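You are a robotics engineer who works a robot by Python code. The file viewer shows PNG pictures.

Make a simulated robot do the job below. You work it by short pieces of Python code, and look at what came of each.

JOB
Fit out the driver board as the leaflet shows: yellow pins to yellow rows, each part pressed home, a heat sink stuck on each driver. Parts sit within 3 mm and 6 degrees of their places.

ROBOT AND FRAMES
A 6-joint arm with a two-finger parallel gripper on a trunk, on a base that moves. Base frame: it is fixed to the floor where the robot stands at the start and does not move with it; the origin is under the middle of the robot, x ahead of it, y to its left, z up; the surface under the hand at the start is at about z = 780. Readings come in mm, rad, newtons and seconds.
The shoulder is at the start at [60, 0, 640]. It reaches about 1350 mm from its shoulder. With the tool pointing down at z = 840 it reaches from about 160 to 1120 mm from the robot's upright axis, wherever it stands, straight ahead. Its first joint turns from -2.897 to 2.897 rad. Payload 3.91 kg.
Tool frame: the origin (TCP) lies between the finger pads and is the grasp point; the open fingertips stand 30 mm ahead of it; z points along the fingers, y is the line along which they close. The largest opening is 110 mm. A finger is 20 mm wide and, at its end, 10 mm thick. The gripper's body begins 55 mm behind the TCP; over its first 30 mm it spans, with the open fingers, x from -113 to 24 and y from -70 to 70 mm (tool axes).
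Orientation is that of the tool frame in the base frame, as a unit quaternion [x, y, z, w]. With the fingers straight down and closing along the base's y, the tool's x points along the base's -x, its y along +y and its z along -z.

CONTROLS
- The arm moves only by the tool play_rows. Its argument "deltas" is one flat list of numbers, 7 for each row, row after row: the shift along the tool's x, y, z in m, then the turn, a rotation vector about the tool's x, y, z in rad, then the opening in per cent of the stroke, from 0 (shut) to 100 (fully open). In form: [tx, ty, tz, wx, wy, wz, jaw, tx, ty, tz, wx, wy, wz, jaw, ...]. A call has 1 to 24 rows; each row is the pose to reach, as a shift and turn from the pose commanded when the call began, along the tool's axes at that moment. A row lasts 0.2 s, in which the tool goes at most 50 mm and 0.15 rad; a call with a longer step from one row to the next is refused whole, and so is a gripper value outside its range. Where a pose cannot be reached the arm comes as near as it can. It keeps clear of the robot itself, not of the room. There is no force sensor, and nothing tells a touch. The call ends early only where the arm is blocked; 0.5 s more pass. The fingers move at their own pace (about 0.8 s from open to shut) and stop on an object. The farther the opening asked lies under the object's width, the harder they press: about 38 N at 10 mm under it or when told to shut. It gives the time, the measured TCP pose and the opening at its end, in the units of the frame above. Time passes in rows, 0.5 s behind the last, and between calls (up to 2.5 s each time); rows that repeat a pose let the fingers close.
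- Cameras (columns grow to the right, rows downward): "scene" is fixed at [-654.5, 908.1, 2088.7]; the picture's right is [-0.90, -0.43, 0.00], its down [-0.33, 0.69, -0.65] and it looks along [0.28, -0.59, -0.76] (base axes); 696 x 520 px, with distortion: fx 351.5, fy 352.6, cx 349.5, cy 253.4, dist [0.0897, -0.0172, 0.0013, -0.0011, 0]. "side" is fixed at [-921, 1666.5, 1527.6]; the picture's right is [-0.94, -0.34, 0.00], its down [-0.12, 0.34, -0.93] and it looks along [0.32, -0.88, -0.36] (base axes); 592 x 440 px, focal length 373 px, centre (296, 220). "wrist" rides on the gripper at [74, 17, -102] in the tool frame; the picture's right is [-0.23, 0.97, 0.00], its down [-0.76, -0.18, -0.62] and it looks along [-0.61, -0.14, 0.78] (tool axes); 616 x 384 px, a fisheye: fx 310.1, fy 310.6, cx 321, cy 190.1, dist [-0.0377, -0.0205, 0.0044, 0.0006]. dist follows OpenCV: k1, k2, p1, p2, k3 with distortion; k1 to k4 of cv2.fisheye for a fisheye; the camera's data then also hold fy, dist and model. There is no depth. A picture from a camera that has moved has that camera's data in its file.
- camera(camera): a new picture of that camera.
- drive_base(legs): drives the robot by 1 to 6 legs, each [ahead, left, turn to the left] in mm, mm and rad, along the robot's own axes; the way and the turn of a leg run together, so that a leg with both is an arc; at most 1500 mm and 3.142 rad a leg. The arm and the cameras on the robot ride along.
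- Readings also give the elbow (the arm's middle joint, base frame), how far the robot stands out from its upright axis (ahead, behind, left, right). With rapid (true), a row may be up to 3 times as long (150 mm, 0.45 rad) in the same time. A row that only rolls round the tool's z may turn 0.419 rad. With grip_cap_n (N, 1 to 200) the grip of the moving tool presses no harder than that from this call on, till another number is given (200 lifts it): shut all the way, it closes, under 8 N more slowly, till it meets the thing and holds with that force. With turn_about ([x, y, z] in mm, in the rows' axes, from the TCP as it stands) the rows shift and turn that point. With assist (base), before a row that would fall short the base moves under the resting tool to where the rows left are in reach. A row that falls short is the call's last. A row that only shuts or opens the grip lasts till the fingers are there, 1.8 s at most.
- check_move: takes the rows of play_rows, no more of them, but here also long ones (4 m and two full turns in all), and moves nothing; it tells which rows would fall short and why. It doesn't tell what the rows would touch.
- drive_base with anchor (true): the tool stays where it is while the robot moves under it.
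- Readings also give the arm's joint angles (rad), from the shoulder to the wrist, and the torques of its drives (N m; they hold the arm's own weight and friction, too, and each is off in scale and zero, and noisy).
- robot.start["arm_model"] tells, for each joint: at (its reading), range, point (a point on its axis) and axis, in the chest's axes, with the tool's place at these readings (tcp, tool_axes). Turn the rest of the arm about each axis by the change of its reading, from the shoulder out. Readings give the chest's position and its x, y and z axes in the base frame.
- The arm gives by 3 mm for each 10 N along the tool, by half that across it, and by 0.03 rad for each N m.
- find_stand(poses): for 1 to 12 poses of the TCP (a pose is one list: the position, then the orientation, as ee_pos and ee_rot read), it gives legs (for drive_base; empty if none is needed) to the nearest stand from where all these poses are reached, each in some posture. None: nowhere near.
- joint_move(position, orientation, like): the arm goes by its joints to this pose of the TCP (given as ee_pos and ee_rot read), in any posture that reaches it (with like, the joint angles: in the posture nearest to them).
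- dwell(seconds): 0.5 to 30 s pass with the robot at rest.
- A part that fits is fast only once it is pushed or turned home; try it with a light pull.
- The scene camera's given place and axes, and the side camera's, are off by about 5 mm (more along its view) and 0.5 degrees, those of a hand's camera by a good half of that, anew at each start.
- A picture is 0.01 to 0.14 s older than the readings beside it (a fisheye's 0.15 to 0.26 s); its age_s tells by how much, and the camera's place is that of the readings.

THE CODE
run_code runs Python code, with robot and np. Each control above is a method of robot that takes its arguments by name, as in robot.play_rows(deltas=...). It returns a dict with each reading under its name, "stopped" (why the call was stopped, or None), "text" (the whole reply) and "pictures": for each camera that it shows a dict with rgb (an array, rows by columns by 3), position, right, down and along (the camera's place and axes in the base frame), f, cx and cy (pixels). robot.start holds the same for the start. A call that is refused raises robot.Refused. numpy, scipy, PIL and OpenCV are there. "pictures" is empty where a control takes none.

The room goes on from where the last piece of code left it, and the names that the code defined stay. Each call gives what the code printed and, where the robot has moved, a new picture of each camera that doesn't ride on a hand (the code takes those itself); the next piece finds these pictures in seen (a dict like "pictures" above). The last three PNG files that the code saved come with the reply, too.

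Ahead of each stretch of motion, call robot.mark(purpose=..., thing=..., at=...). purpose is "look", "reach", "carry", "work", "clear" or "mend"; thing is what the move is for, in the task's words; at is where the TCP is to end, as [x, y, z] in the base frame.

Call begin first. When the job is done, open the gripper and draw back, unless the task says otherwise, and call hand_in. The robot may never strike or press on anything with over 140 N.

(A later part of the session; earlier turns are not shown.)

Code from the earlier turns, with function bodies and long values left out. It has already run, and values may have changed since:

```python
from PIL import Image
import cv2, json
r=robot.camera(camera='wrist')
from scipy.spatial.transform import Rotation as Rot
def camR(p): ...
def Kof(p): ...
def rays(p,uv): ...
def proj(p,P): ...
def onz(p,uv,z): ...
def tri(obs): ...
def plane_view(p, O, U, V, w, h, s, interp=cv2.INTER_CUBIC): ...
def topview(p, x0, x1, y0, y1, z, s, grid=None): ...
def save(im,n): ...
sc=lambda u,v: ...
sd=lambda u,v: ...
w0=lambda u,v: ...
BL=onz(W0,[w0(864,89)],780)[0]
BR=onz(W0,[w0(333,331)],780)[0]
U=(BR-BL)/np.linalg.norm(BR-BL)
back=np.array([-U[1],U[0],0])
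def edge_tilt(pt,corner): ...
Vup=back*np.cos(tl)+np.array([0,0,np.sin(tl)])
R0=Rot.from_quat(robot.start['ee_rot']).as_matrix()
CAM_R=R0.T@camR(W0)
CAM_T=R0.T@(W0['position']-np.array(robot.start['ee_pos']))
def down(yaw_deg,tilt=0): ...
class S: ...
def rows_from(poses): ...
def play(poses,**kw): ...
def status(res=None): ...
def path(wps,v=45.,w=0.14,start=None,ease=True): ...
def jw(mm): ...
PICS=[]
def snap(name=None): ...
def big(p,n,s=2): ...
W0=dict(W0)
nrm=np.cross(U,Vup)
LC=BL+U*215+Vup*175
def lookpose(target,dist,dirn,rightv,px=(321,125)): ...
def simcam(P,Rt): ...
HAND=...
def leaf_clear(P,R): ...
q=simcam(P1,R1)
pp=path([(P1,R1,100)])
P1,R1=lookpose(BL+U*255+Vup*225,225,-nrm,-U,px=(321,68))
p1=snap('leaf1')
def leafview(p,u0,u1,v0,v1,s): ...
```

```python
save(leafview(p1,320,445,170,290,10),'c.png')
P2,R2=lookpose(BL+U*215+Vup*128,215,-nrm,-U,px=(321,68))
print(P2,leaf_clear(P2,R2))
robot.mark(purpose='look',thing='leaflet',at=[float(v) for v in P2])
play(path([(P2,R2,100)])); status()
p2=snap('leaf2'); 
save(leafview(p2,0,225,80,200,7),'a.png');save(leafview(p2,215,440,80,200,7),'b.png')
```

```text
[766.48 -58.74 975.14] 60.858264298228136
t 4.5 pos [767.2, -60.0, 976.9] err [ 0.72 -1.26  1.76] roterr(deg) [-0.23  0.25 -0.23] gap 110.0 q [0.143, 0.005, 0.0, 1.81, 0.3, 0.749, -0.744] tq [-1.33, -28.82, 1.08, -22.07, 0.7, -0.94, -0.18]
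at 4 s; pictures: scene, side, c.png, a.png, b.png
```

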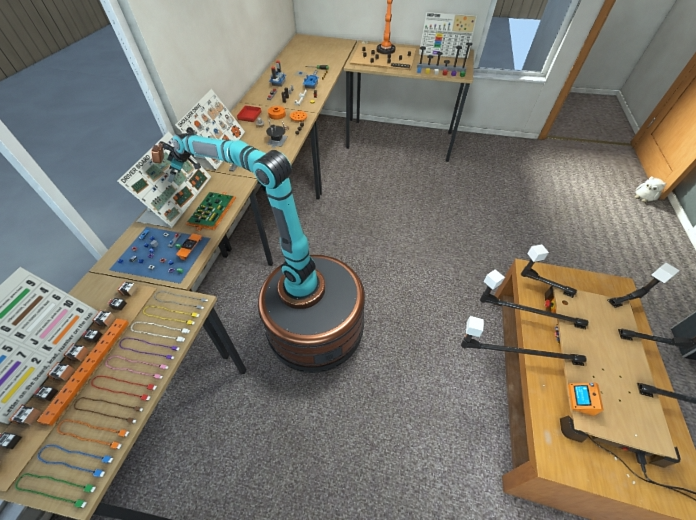

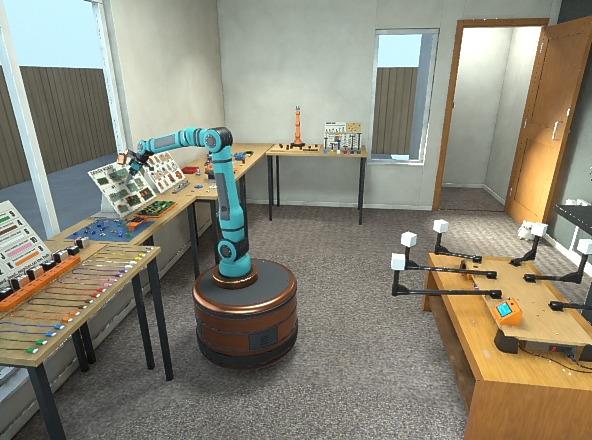

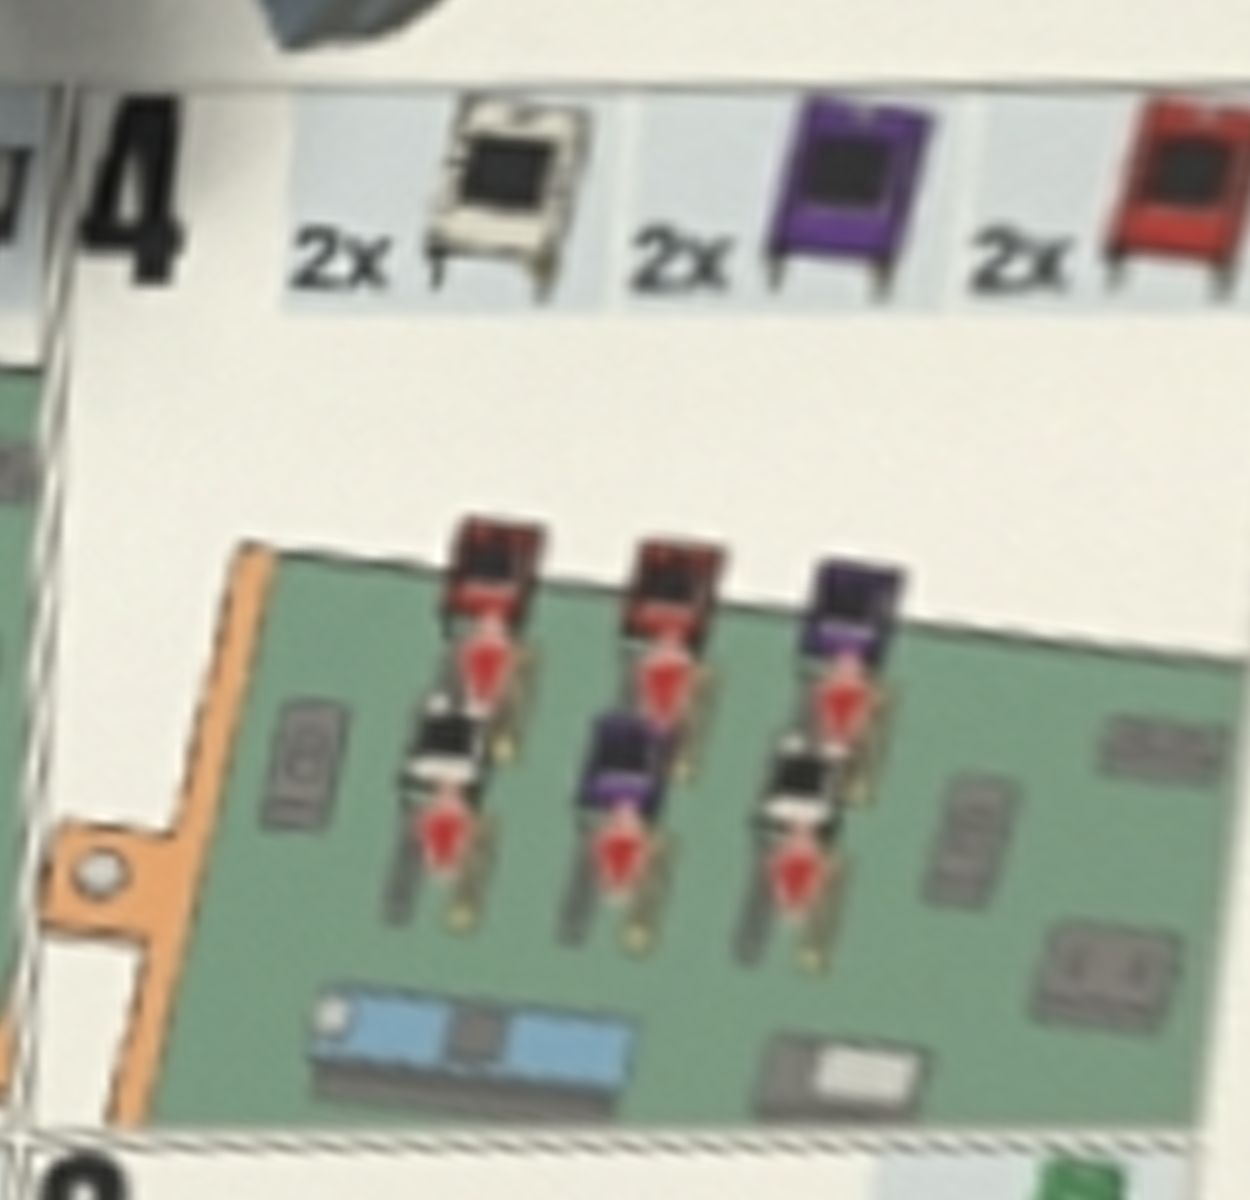

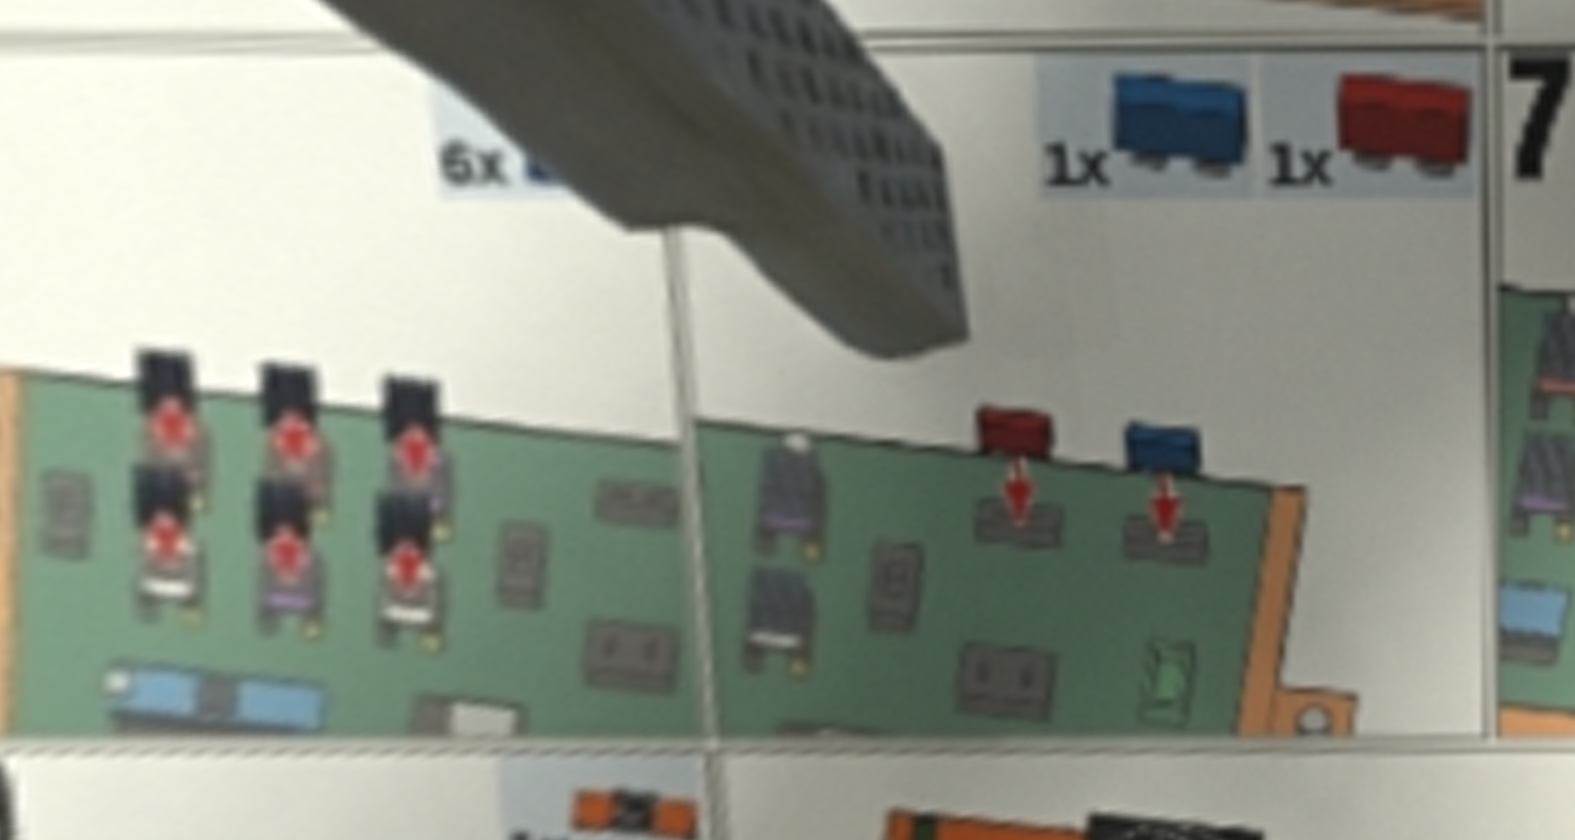

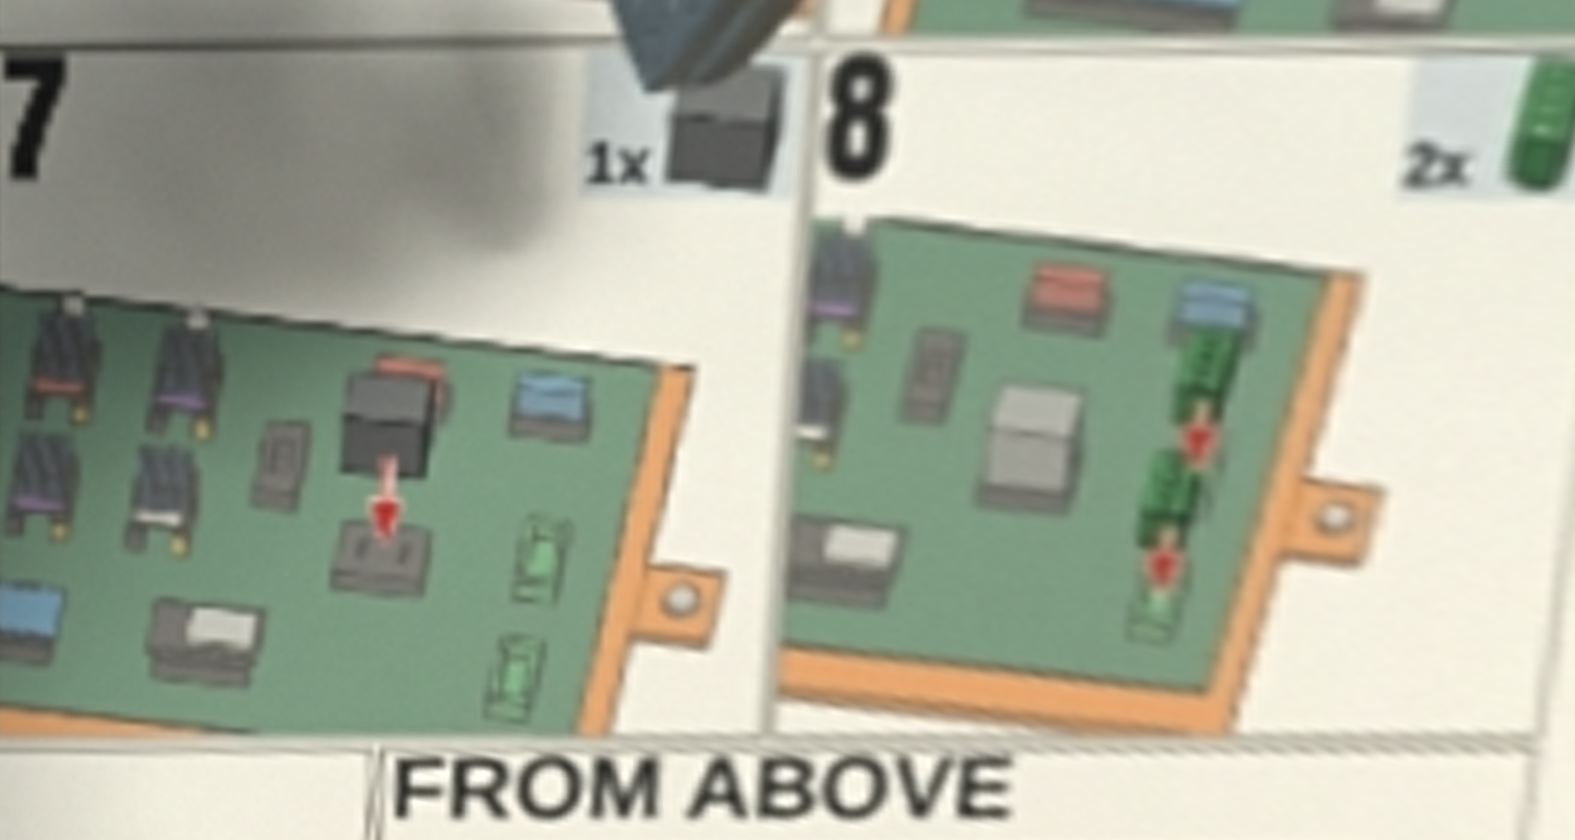

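```python
d3=back*np.sin(np.radians(42))+np.array([0,0,-np.cos(np.radians(42))])
P3,R3=lookpose(BL+U*265+Vup*45,215,d3,-U,px=(321,75))
print(P3,leaf_clear(P3,R3))
robot.mark(purpose='look',thing='leaflet',at=[float(v) for v in P3])
play(path([(P3,R3,100)])); status()
p3=snap('leaf3'); 
save(leafview(p3,0,280,0,100,5.6),'a.png');save(leafview(p3,270,440,0,100,9),'b.png')
R4=down(18); P4=np.array([572,-55,905.])
print(proj(simcam(P4,R4),[[645,93,800],[695,-155,800],[548,-186,800],[500,60,800]]))
```

```text
[ 742.42 -115.06  914.19] 48.864935788597855
t 6.3 pos [741.8, -114.9, 916.7] err [-0.62  0.16  2.51] roterr(deg) [ 0.19 -0.07 -0.18] gap 110.0 q [0.222, 0.047, 0.0, 1.838, 0.237, 0.871, -0.778] tq [-2.15, -31.37, 0.86, -21.5, 0.59, -0.71, -0.19]
[[472.14 186.28]
 [204.84 210.19]
 [148.37  59.77]
 [487.97  24.29]]
at 6 s; pictures: scene, side, a.png, b.png
```

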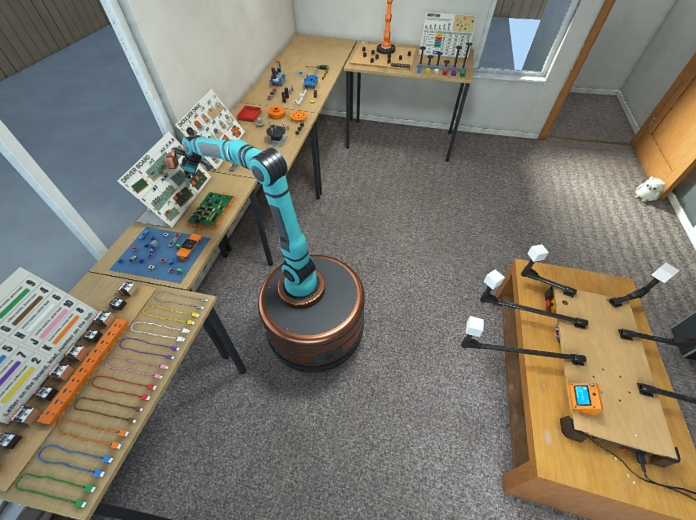

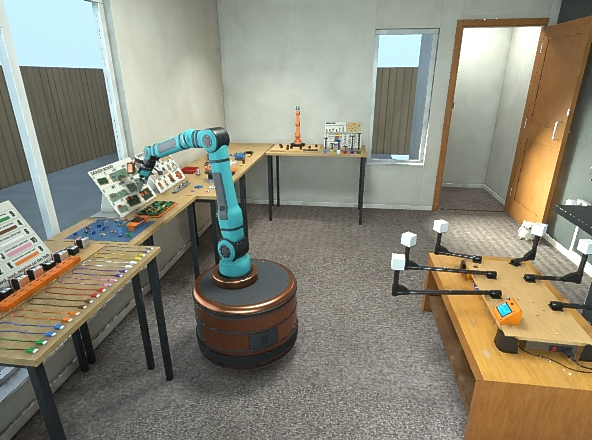

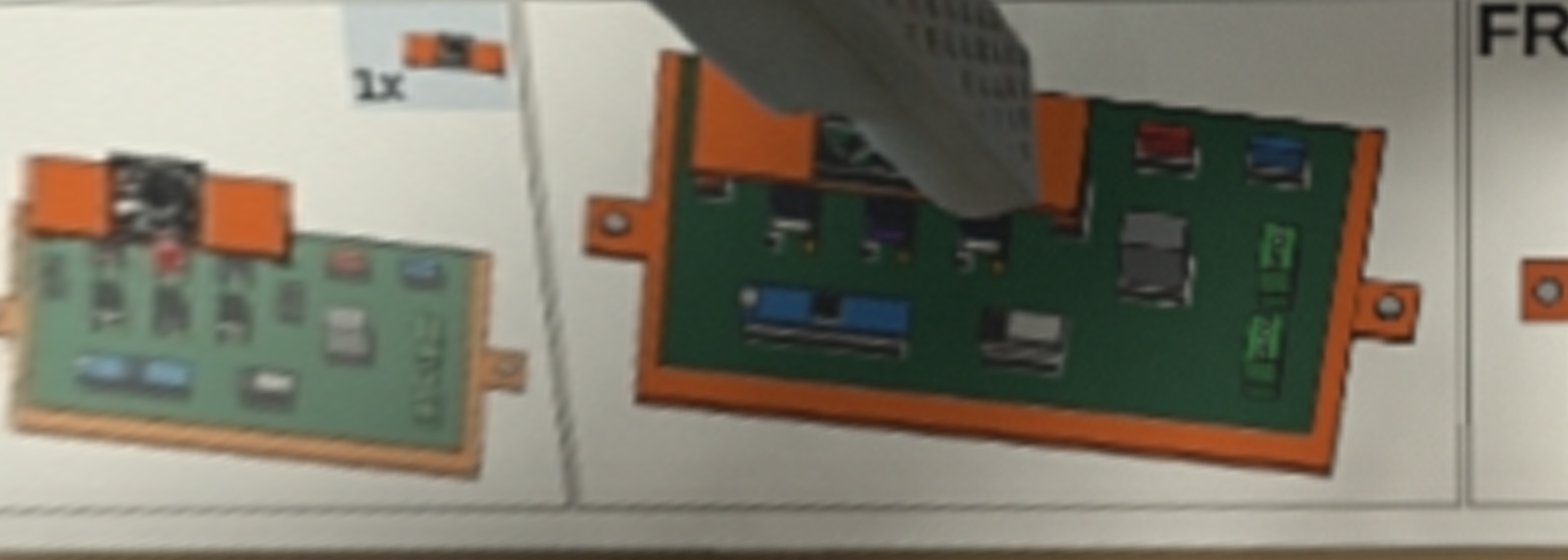

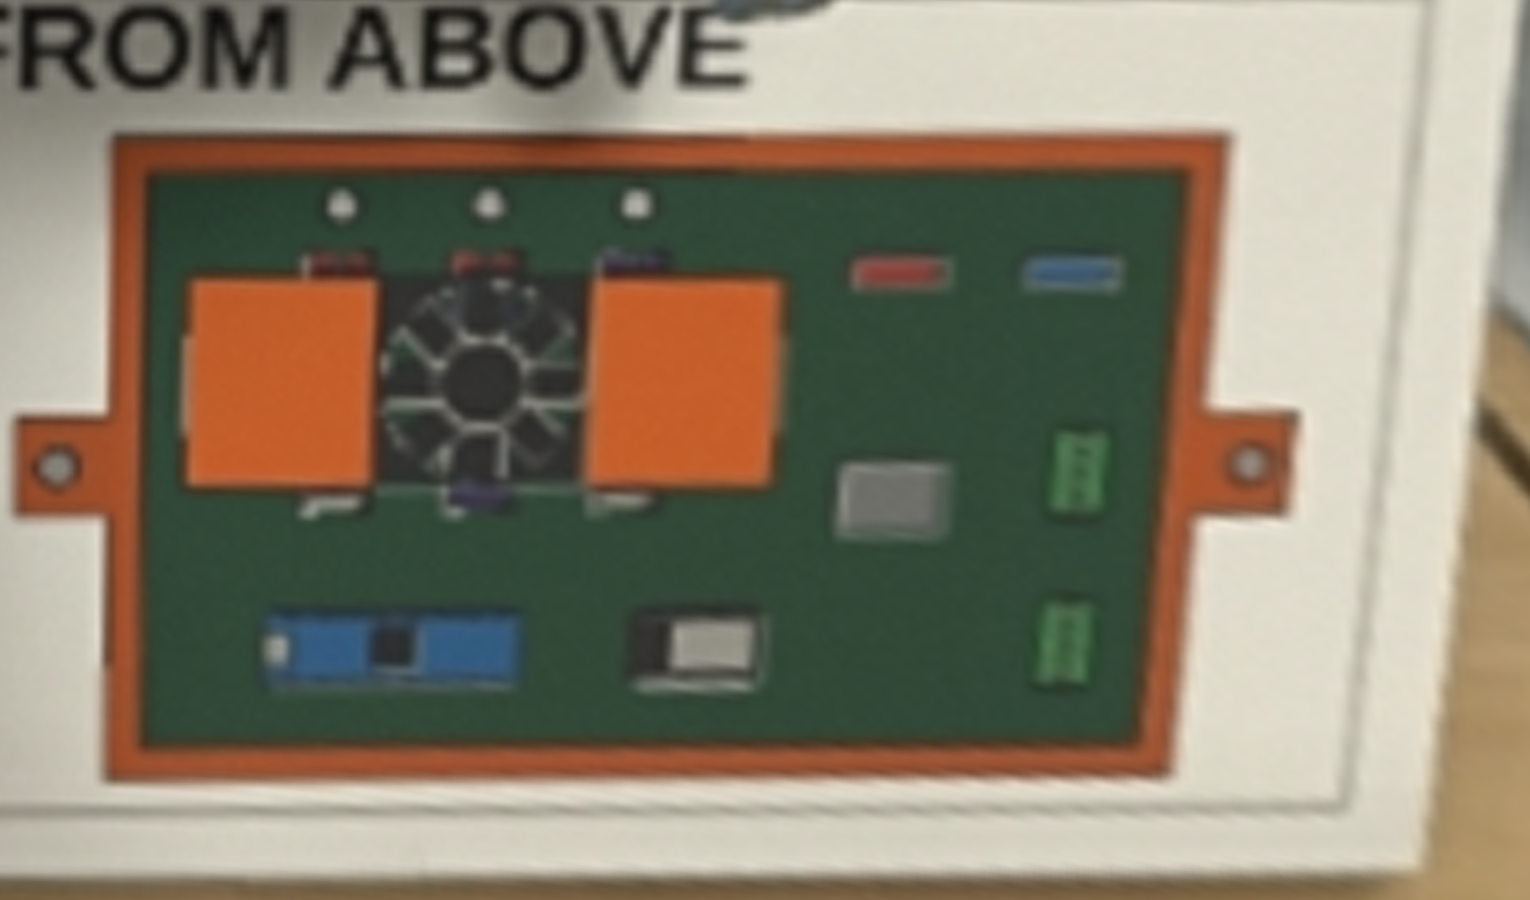

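```python
R4=down(20); P4=np.array([590,-58,905.])
print(proj(simcam(P4,R4),[[645,93,800],[695,-155,800],[548,-186,800],[500,60,800]]))
robot.mark(purpose='look',thing='driver board',at=[float(v) for v in P4])
play(path([(P4,R4,100)])); status()
p4=snap('board1'); big(p4,'a.png')
save(topview(p4,470,730,-230,130,800,4,20),'b.png')
```

```text
[[477.71 175.31]
 [200.65 192.72]
 [151.27  31.49]
 [497.55  10.28]]
t 7.6 pos [593.9, -57.0, 904.4] err [ 3.9  1.  -0.6] roterr(deg) [-0.09 -0.13  0.04] gap 110.0 q [0.105, -0.082, 0.0, 1.962, -0.003, 1.257, -0.454] tq [-2.1, -21.97, 0.5, -20.71, 0.38, -0.55, -0.16]
at 8 s; pictures: scene, side, a.png, b.png
```

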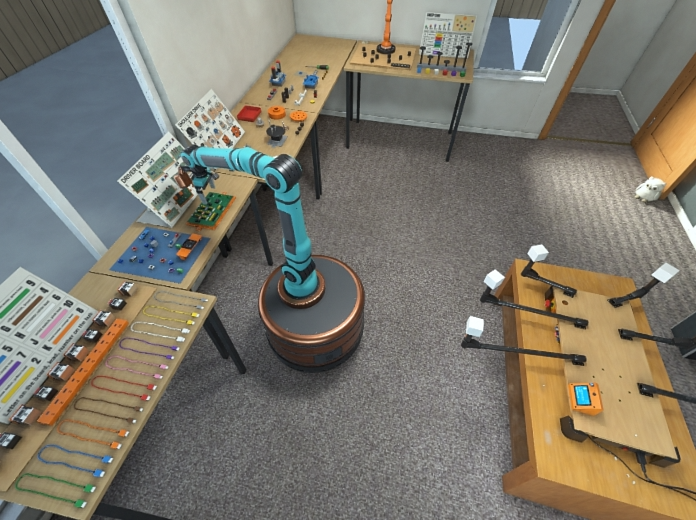

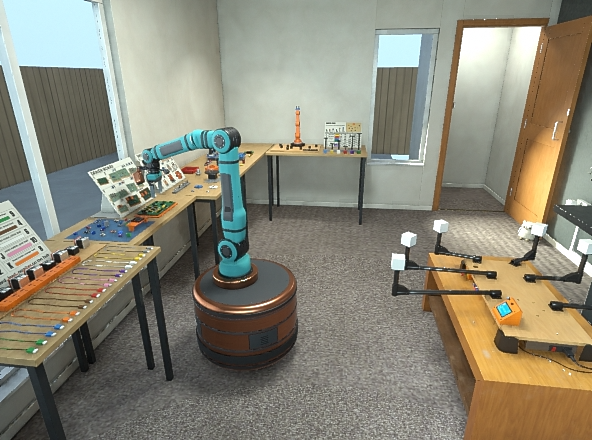

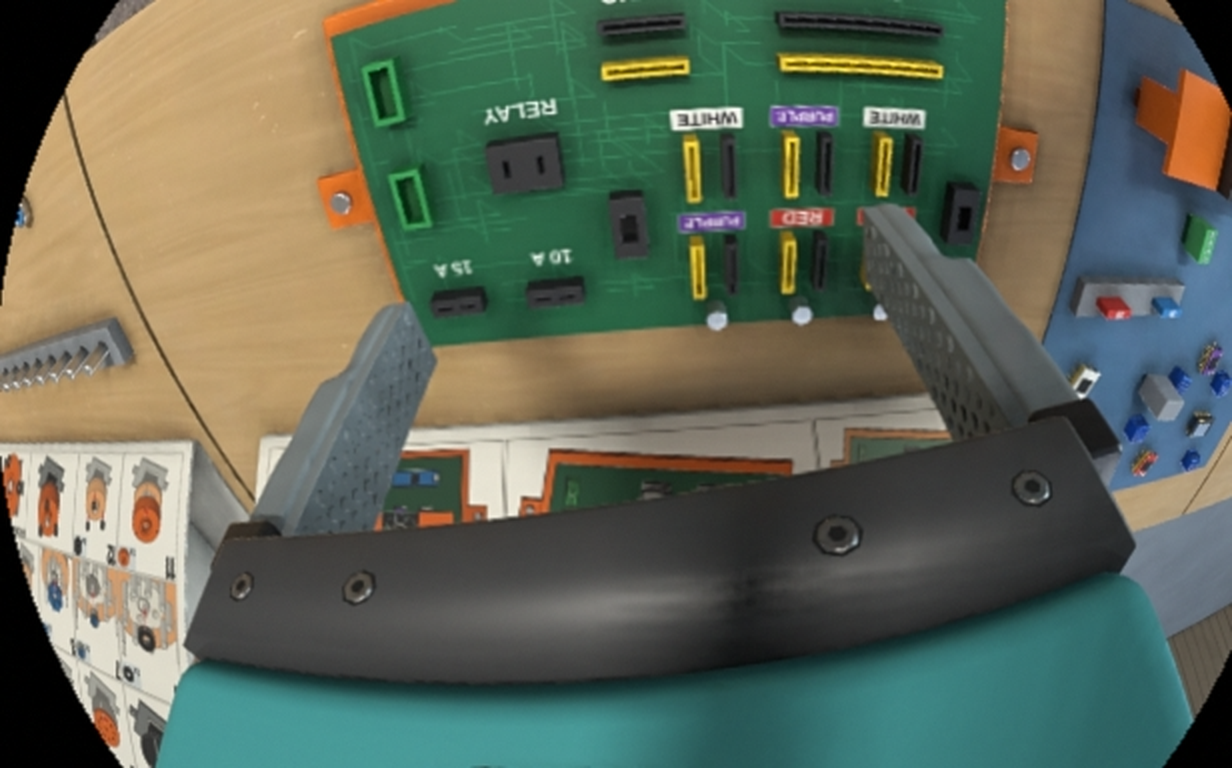

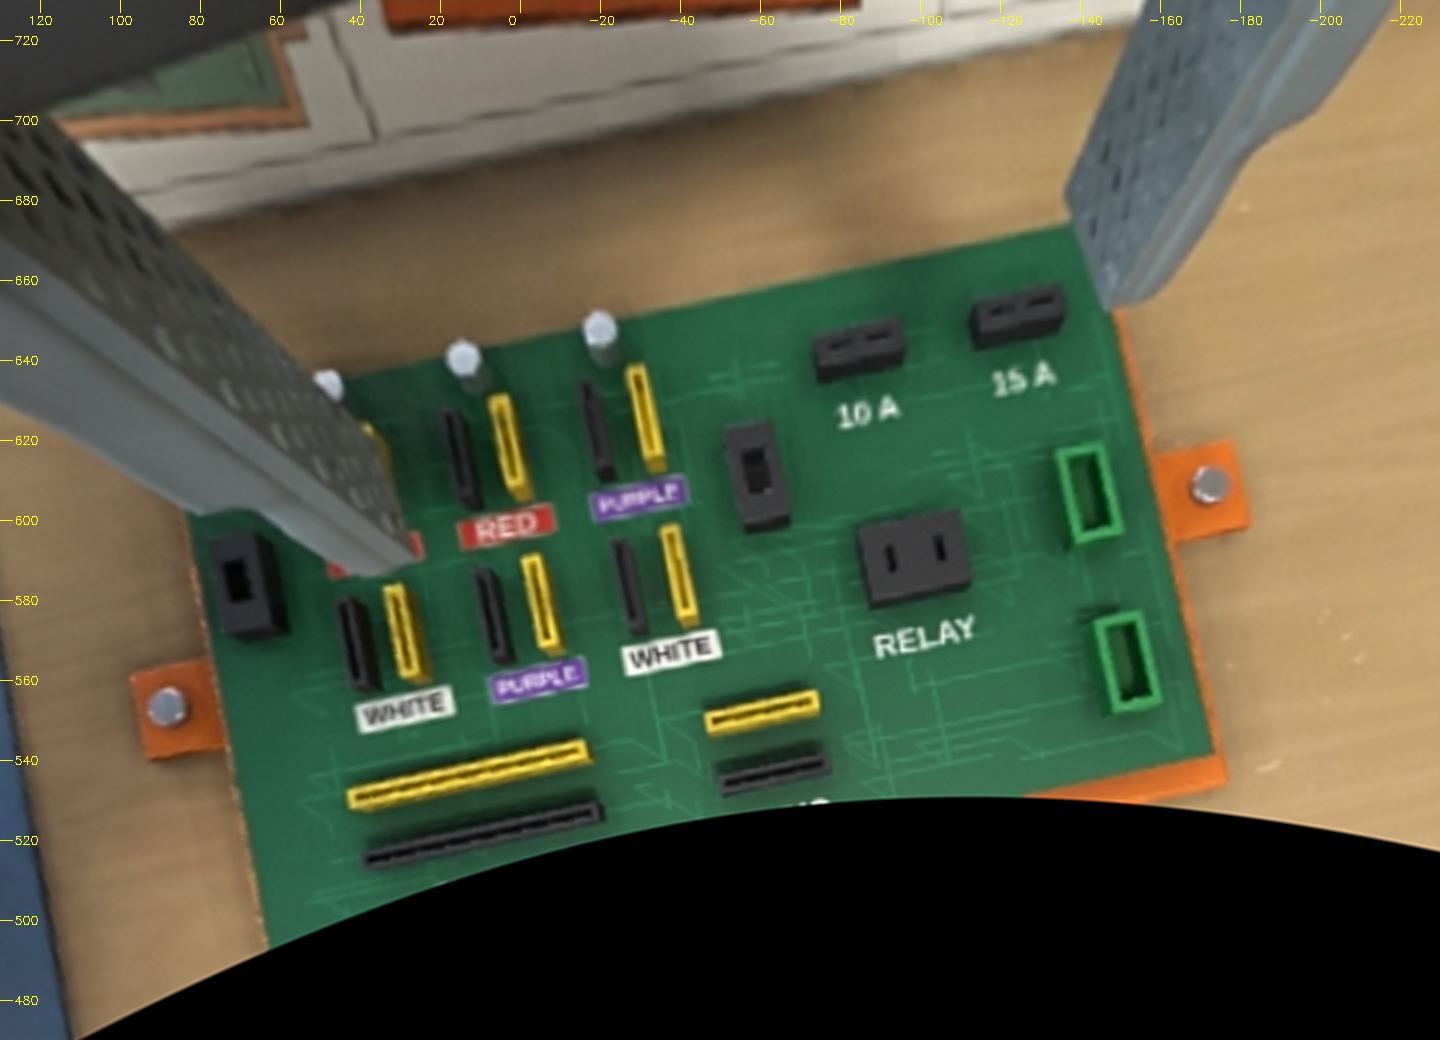

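```python
def tcp_from_cam(p,T=np.array([74.,17,-102])):
    Rt=camR(p)@CAM_R.T; return p['position']-Rt@T,Rt
p4b=snap('board1b')
for p in PICS:
    P,Rt=tcp_from_cam(p); Rm=Rot.from_quat(p['ee_rot']).as_matrix()
    c=p.get('cmd',(P,Rt))
    print(p.get('name'),P,'vs reading',P-p['ee_pos'],'vs cmd',P-c[0],np.degrees(Rot.from_matrix(Rt@Rm.T).as_rotvec()),np.degrees(Rot.from_matrix(Rt@c[1].T).as_rotvec()),p['age_s'])
print(np.abs(p4b['rgb'].astype(int)-p4['rgb']).mean())
g=lambda p:cv2.cvtColor(p['rgb'],cv2.COLOR_RGB2GRAY).astype(np.float32)[0:160,180:420]
print(cv2.phaseCorrelate(g(p4),g(p4b)))
```

```text
None [ 669.53    8.15 1055.6 ] vs reading [1.13 0.85 0.  ] vs cmd [0. 0. 0.] [-0. -0. -0.] [0. 0. 0.] 0.261
leaf1 [ 824.65  -85.16 1059.04] vs reading [-0.15  1.24  0.44] vs cmd [-0.92  1.79  1.31] [ 0.01 -0.05  0.08] [-0.22  0.19 -0.15] 0.236
leaf2 [767.59 -59.96 977.36] vs reading [0.39 0.04 0.46] vs cmd [ 1.11 -1.22  2.23] [-0.02 -0.12  0.08] [-0.25  0.13 -0.15] 0.239
leaf3 [ 741.37 -114.42  917.9 ] vs reading [-0.43  0.48  1.2 ] vs cmd [-1.05  0.64  3.71] [ 0.03 -0.02  0.22] [ 0.22 -0.09  0.04] 0.233
board1 [593.35 -55.54 905.1 ] vs reading [-0.55  1.46  0.7 ] vs cmd [3.35 2.46 0.1 ] [-0.18  0.02 -0.03] [-0.27 -0.11  0.01] 0.246
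board1b [593.35 -55.54 905.1 ] vs reading [-0.55  1.46  0.7 ] vs cmd [3.35 2.46 0.1 ] [-0.18  0.02 -0.03] [-0.27 -0.11  0.01] 0.246
2.6912357390873014
((0.013460060425785514, -0.011836691807459943), 0.9907300529877344)
at 8 s; pictures: none, as the robot has not moved
```

```python
R5=down(18); P5=np.array([530,255,935.])
robot.mark(purpose='look',thing='parts on the mat',at=[float(v) for v in P5])
play(path([(P5,R5,100)])); status()
p5=snap('mat1'); big(p5,'a.png')
save(topview(p5,430,800,90,480,788,3.6,20),'b.png')
```

```text
t 10.7 pos [530.9, 253.7, 935.7] err [ 0.9 -1.3  0.7] roterr(deg) [ 0.08  0.24 -0.05] gap 110.0 q [-0.494, -0.093, 0.0, 1.916, 0.003, 1.319, 0.18] tq [-1.56, -21.77, 0.73, -20.79, 0.36, -0.36, -0.17]
at 11 s; pictures: scene, side, a.png, b.png
```

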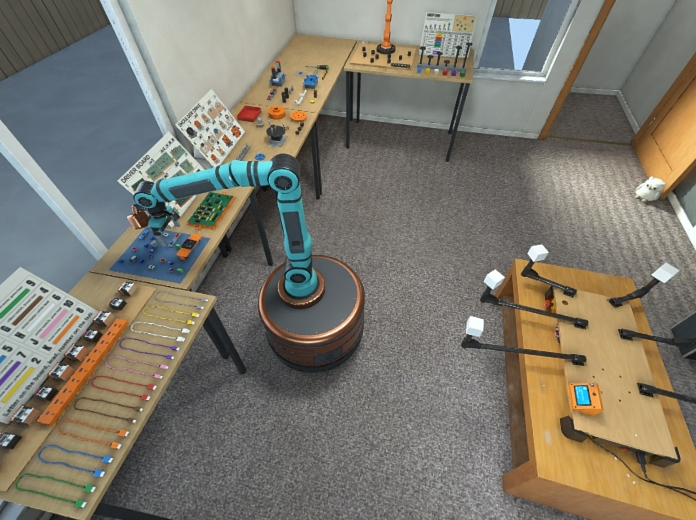

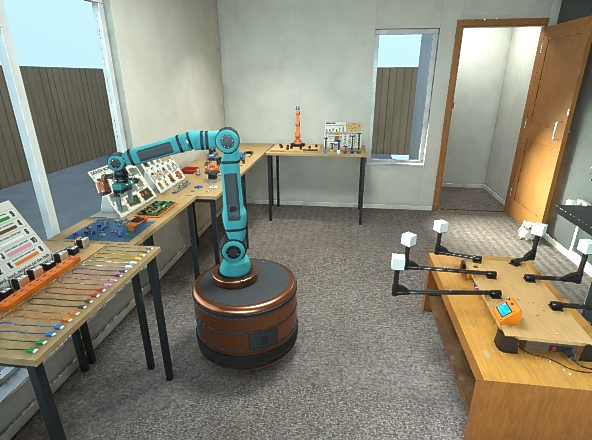

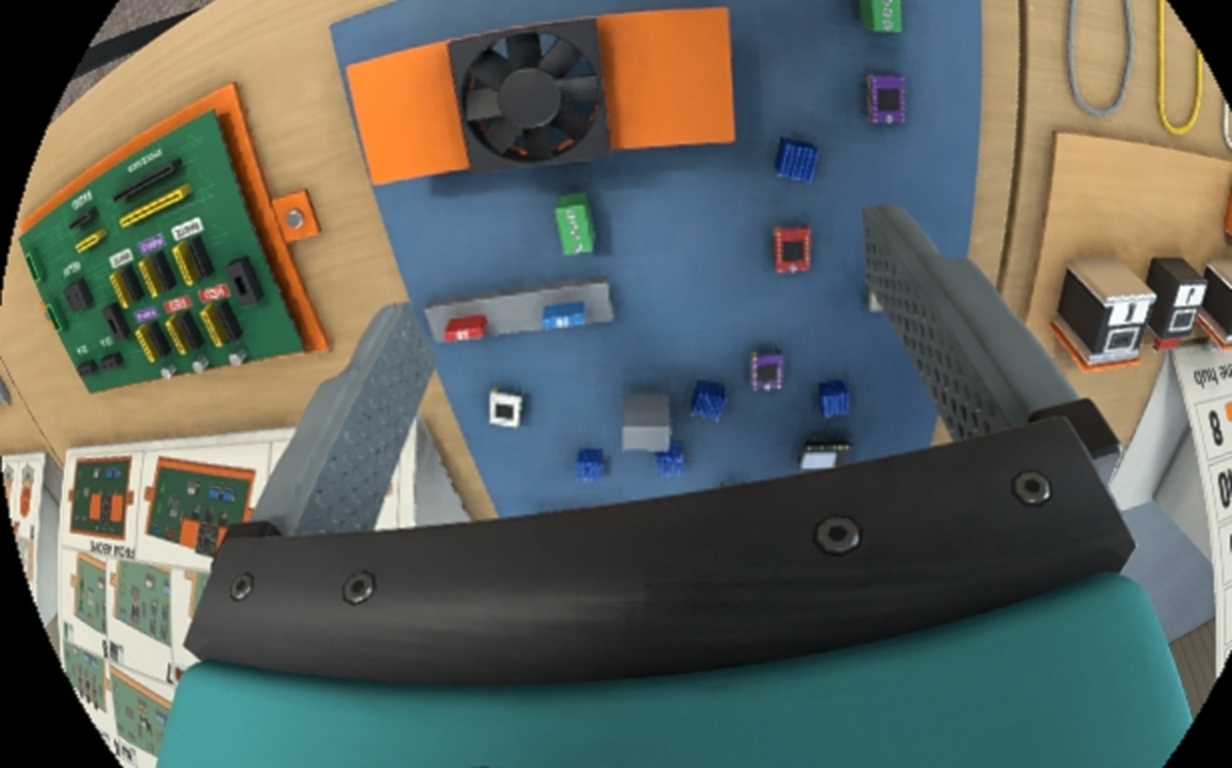

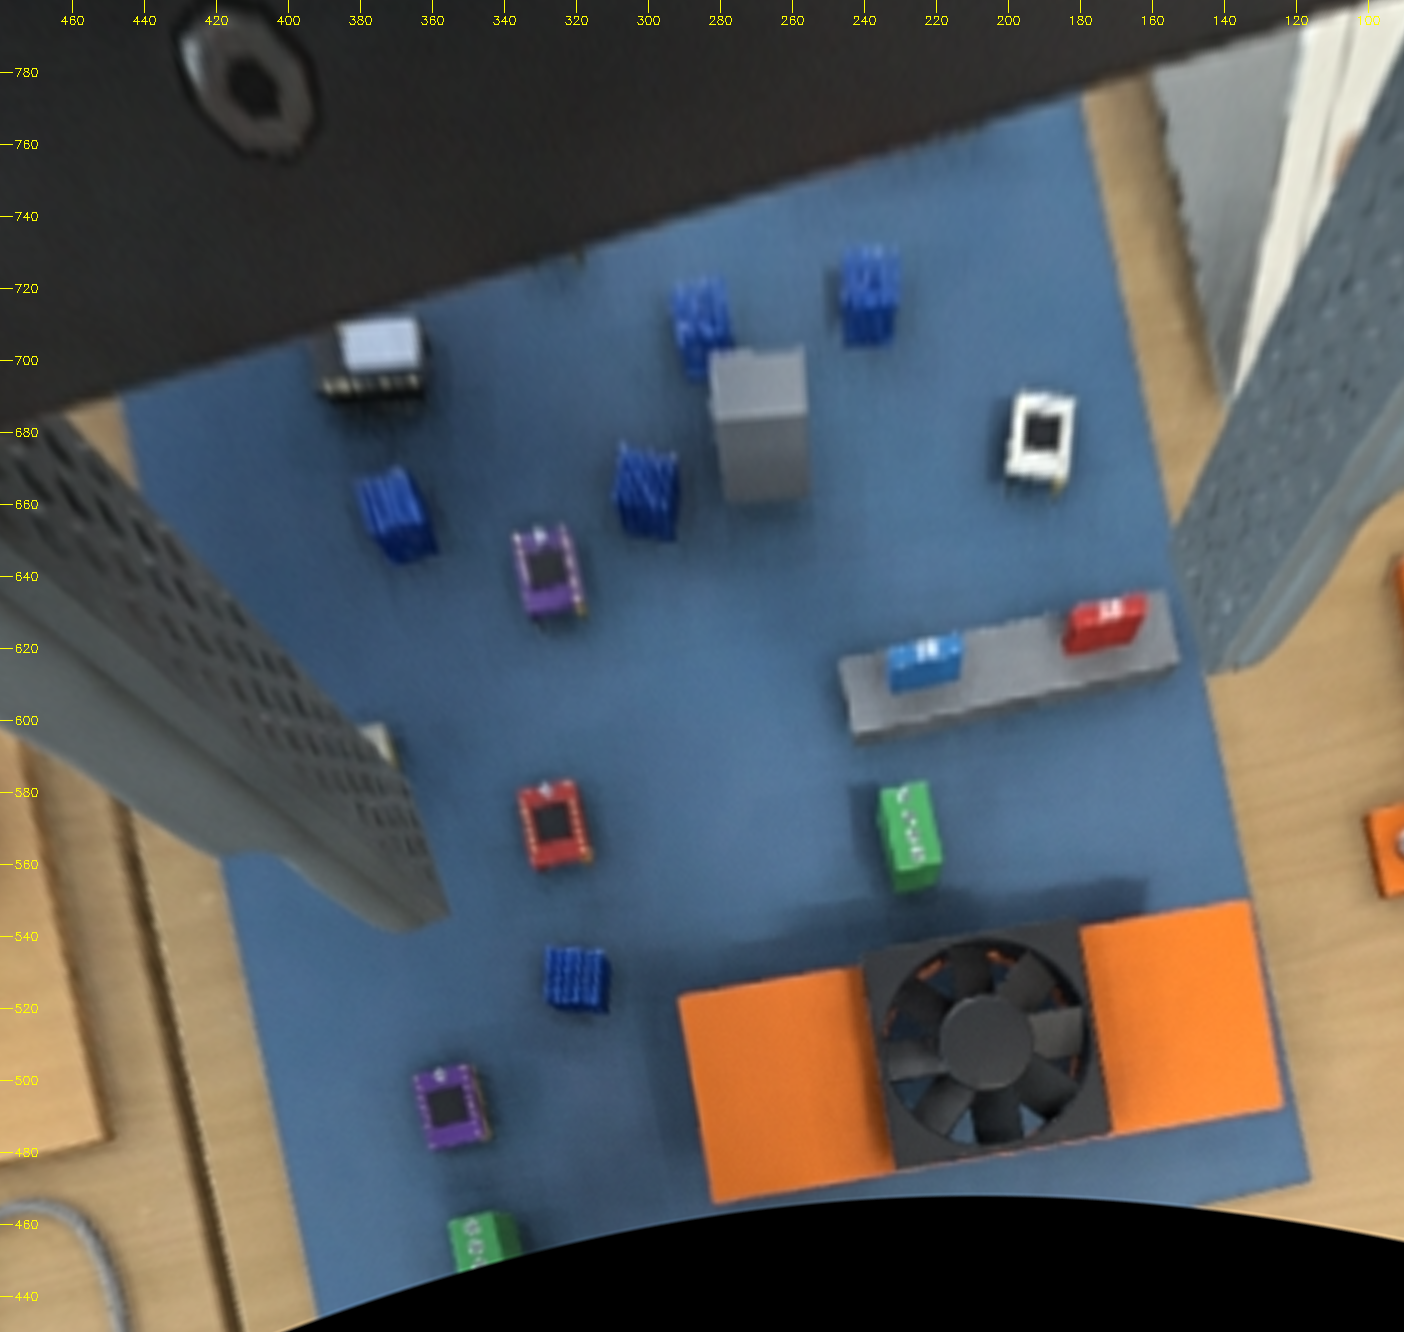

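```python
import time
def crop(p,u0,v0,u1,v1,s,pts=None,grid=10,gain=1.0):
    im=cv2.resize(p['rgb'][v0:v1,u0:u1],None,fx=s,fy=s,interpolation=cv2.INTER_CUBIC)
    if gain!=1: im=(255*(im/255.)**(1/gain)).astype(np.uint8)
    im=im.copy()
    if grid:
        for u in range(-(-u0//grid)*grid,u1,grid):
            i=int((u-u0+.5)*s); cv2.line(im,(i,0),(i,8),(255,255,0),1); cv2.putText(im,str(u),(i-10,20),0,0.35,(255,255,0),1)
        for v in range(-(-v0//grid)*grid,v1,grid):
            j=int((v-v0+.5)*s); cv2.line(im,(0,j),(8,j),(255,255,0),1); cv2.putText(im,str(v),(10,j+4),0,0.35,(255,255,0),1)
    if pts is not None:
        for u,v in pts: cv2.drawMarker(im,(int((u-u0+.5)*s),int((v-v0+.5)*s)),(255,0,255),cv2.MARKER_CROSS,9,1)
    return im
# nominal camera in tool frame from stated data and averaged readings
Rs_=[Rot.from_quat(p['ee_rot']).as_matrix().T@camR(p) for p in PICS[:5]+[p5]]
CAM_R=Rot.from_matrix(np.array(Rs_)).mean().as_matrix(); print(np.round(CAM_R,4).tolist())
print([Rot.from_quat(p['ee_rot']).as_matrix().T@(p['position']-p['ee_pos']) for p in PICS])
CAM_T=np.array([74.,17,-102])
TC=dict(W0); TC['position']=CAM_T.copy(); TC['right'],TC['down'],TC['along']=CAM_R.T
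tips=np.array([[x,y,30] for y in(-55,-65,55,65) for x in(10,-10)],float)
uv=proj(TC,tips); print(uv)
save(np.hstack([crop(p1,160,140,230,220,9,uv),crop(p1,420,90,500,170,9,uv)]),'a.png')
save(np.hstack([crop(p4,160,140,230,220,9,uv),crop(p5,420,90,500,170,9,uv)]),'b.png')
```

```text
[[-0.2269, -0.7617, -0.6069], [0.9739, -0.1777, -0.1411], [-0.0004, -0.6231, 0.7821]]
[array([  72.86,   17.85, -102.  ]), array([  73.51,   17.99, -102.22]), array([  73.66,   16.72, -102.  ]), array([  73.81,   17.05, -103.19]), array([  73.86,   18.88, -102.76]), array([  73.86,   18.88, -102.76]), array([  74.33,   17.6 , -102.78])]
[[213.52 150.04]
 [227.89 180.11]
 [197.66 154.34]
 [212.47 183.5 ]
 [429.02 105.5 ]
 [431.   140.89]
 [447.94 102.8 ]
 [448.8  137.93]]
at 11 s; pictures: a.png, b.png
```

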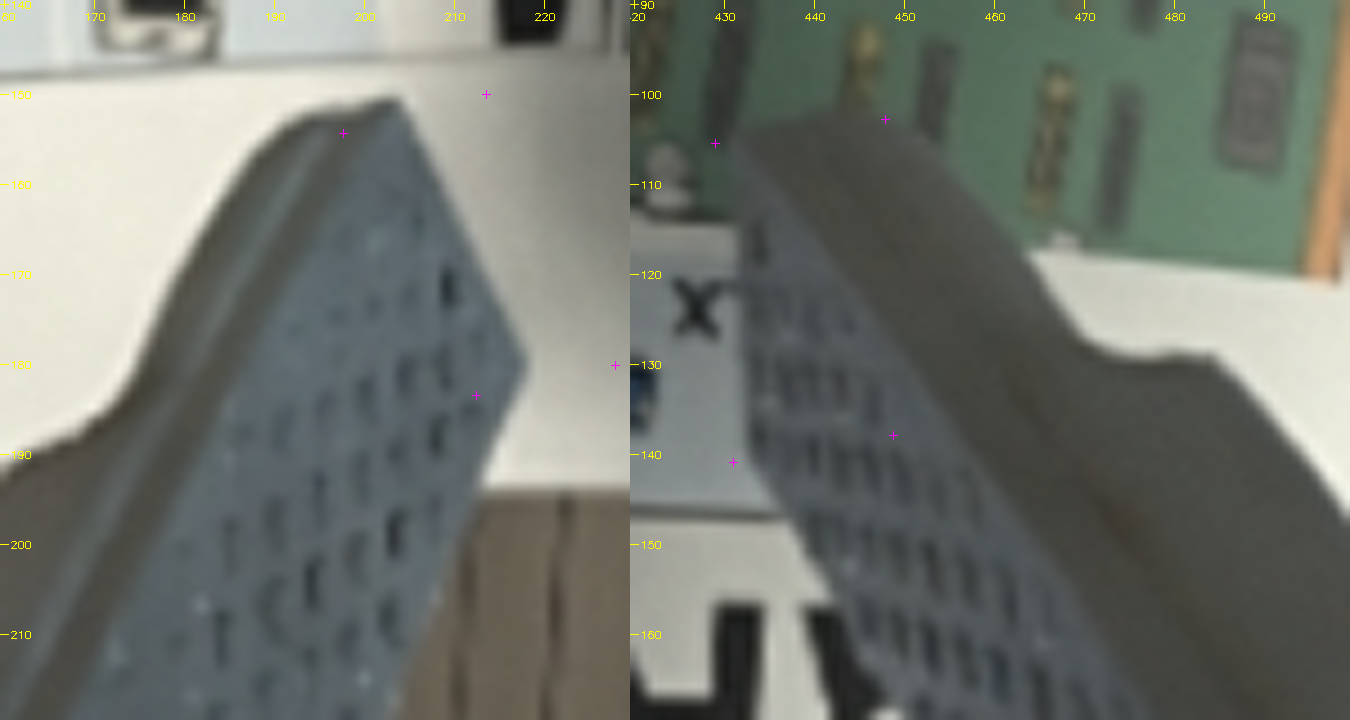

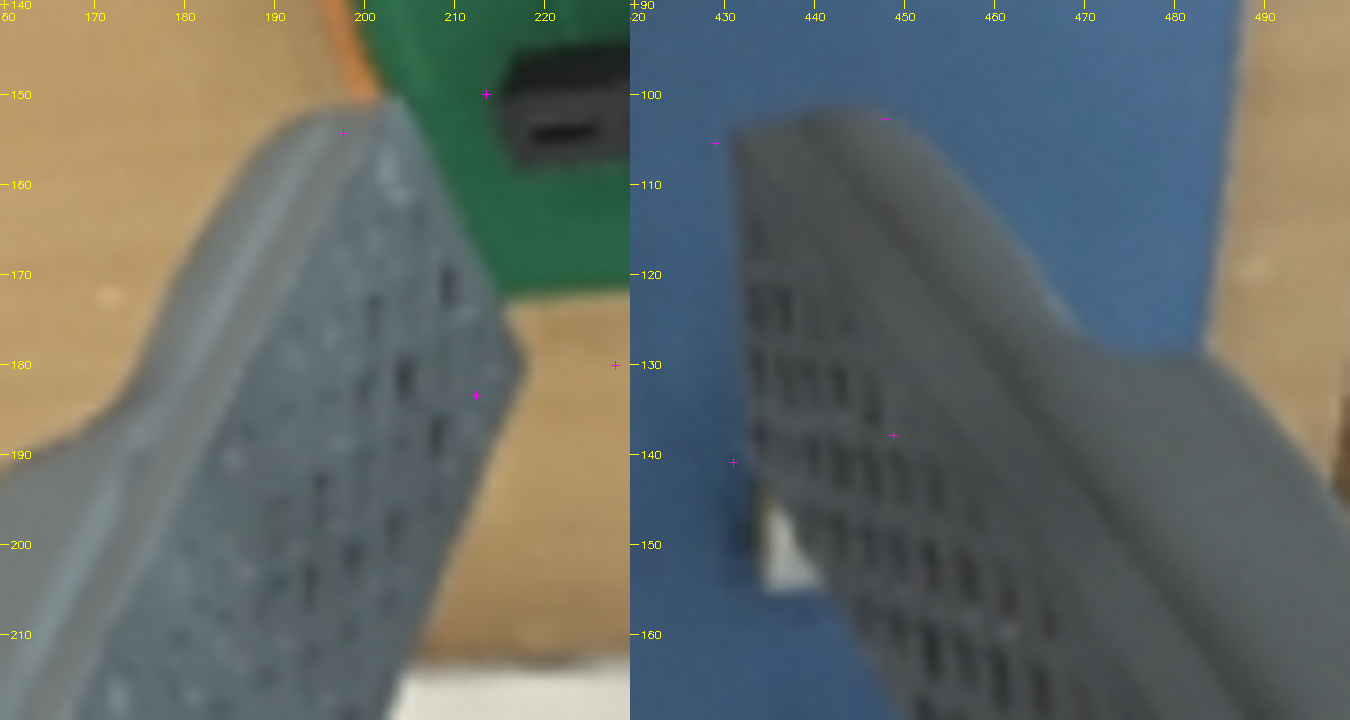

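```python
save(np.hstack([crop(W0,470,70,530,115,12),crop(W0,410,30,470,75,12)]),'a.png')
big(p2,'b.png'); big(p3,'c.png')
```

```text
at 11 s; pictures: a.png, b.png, c.png
```

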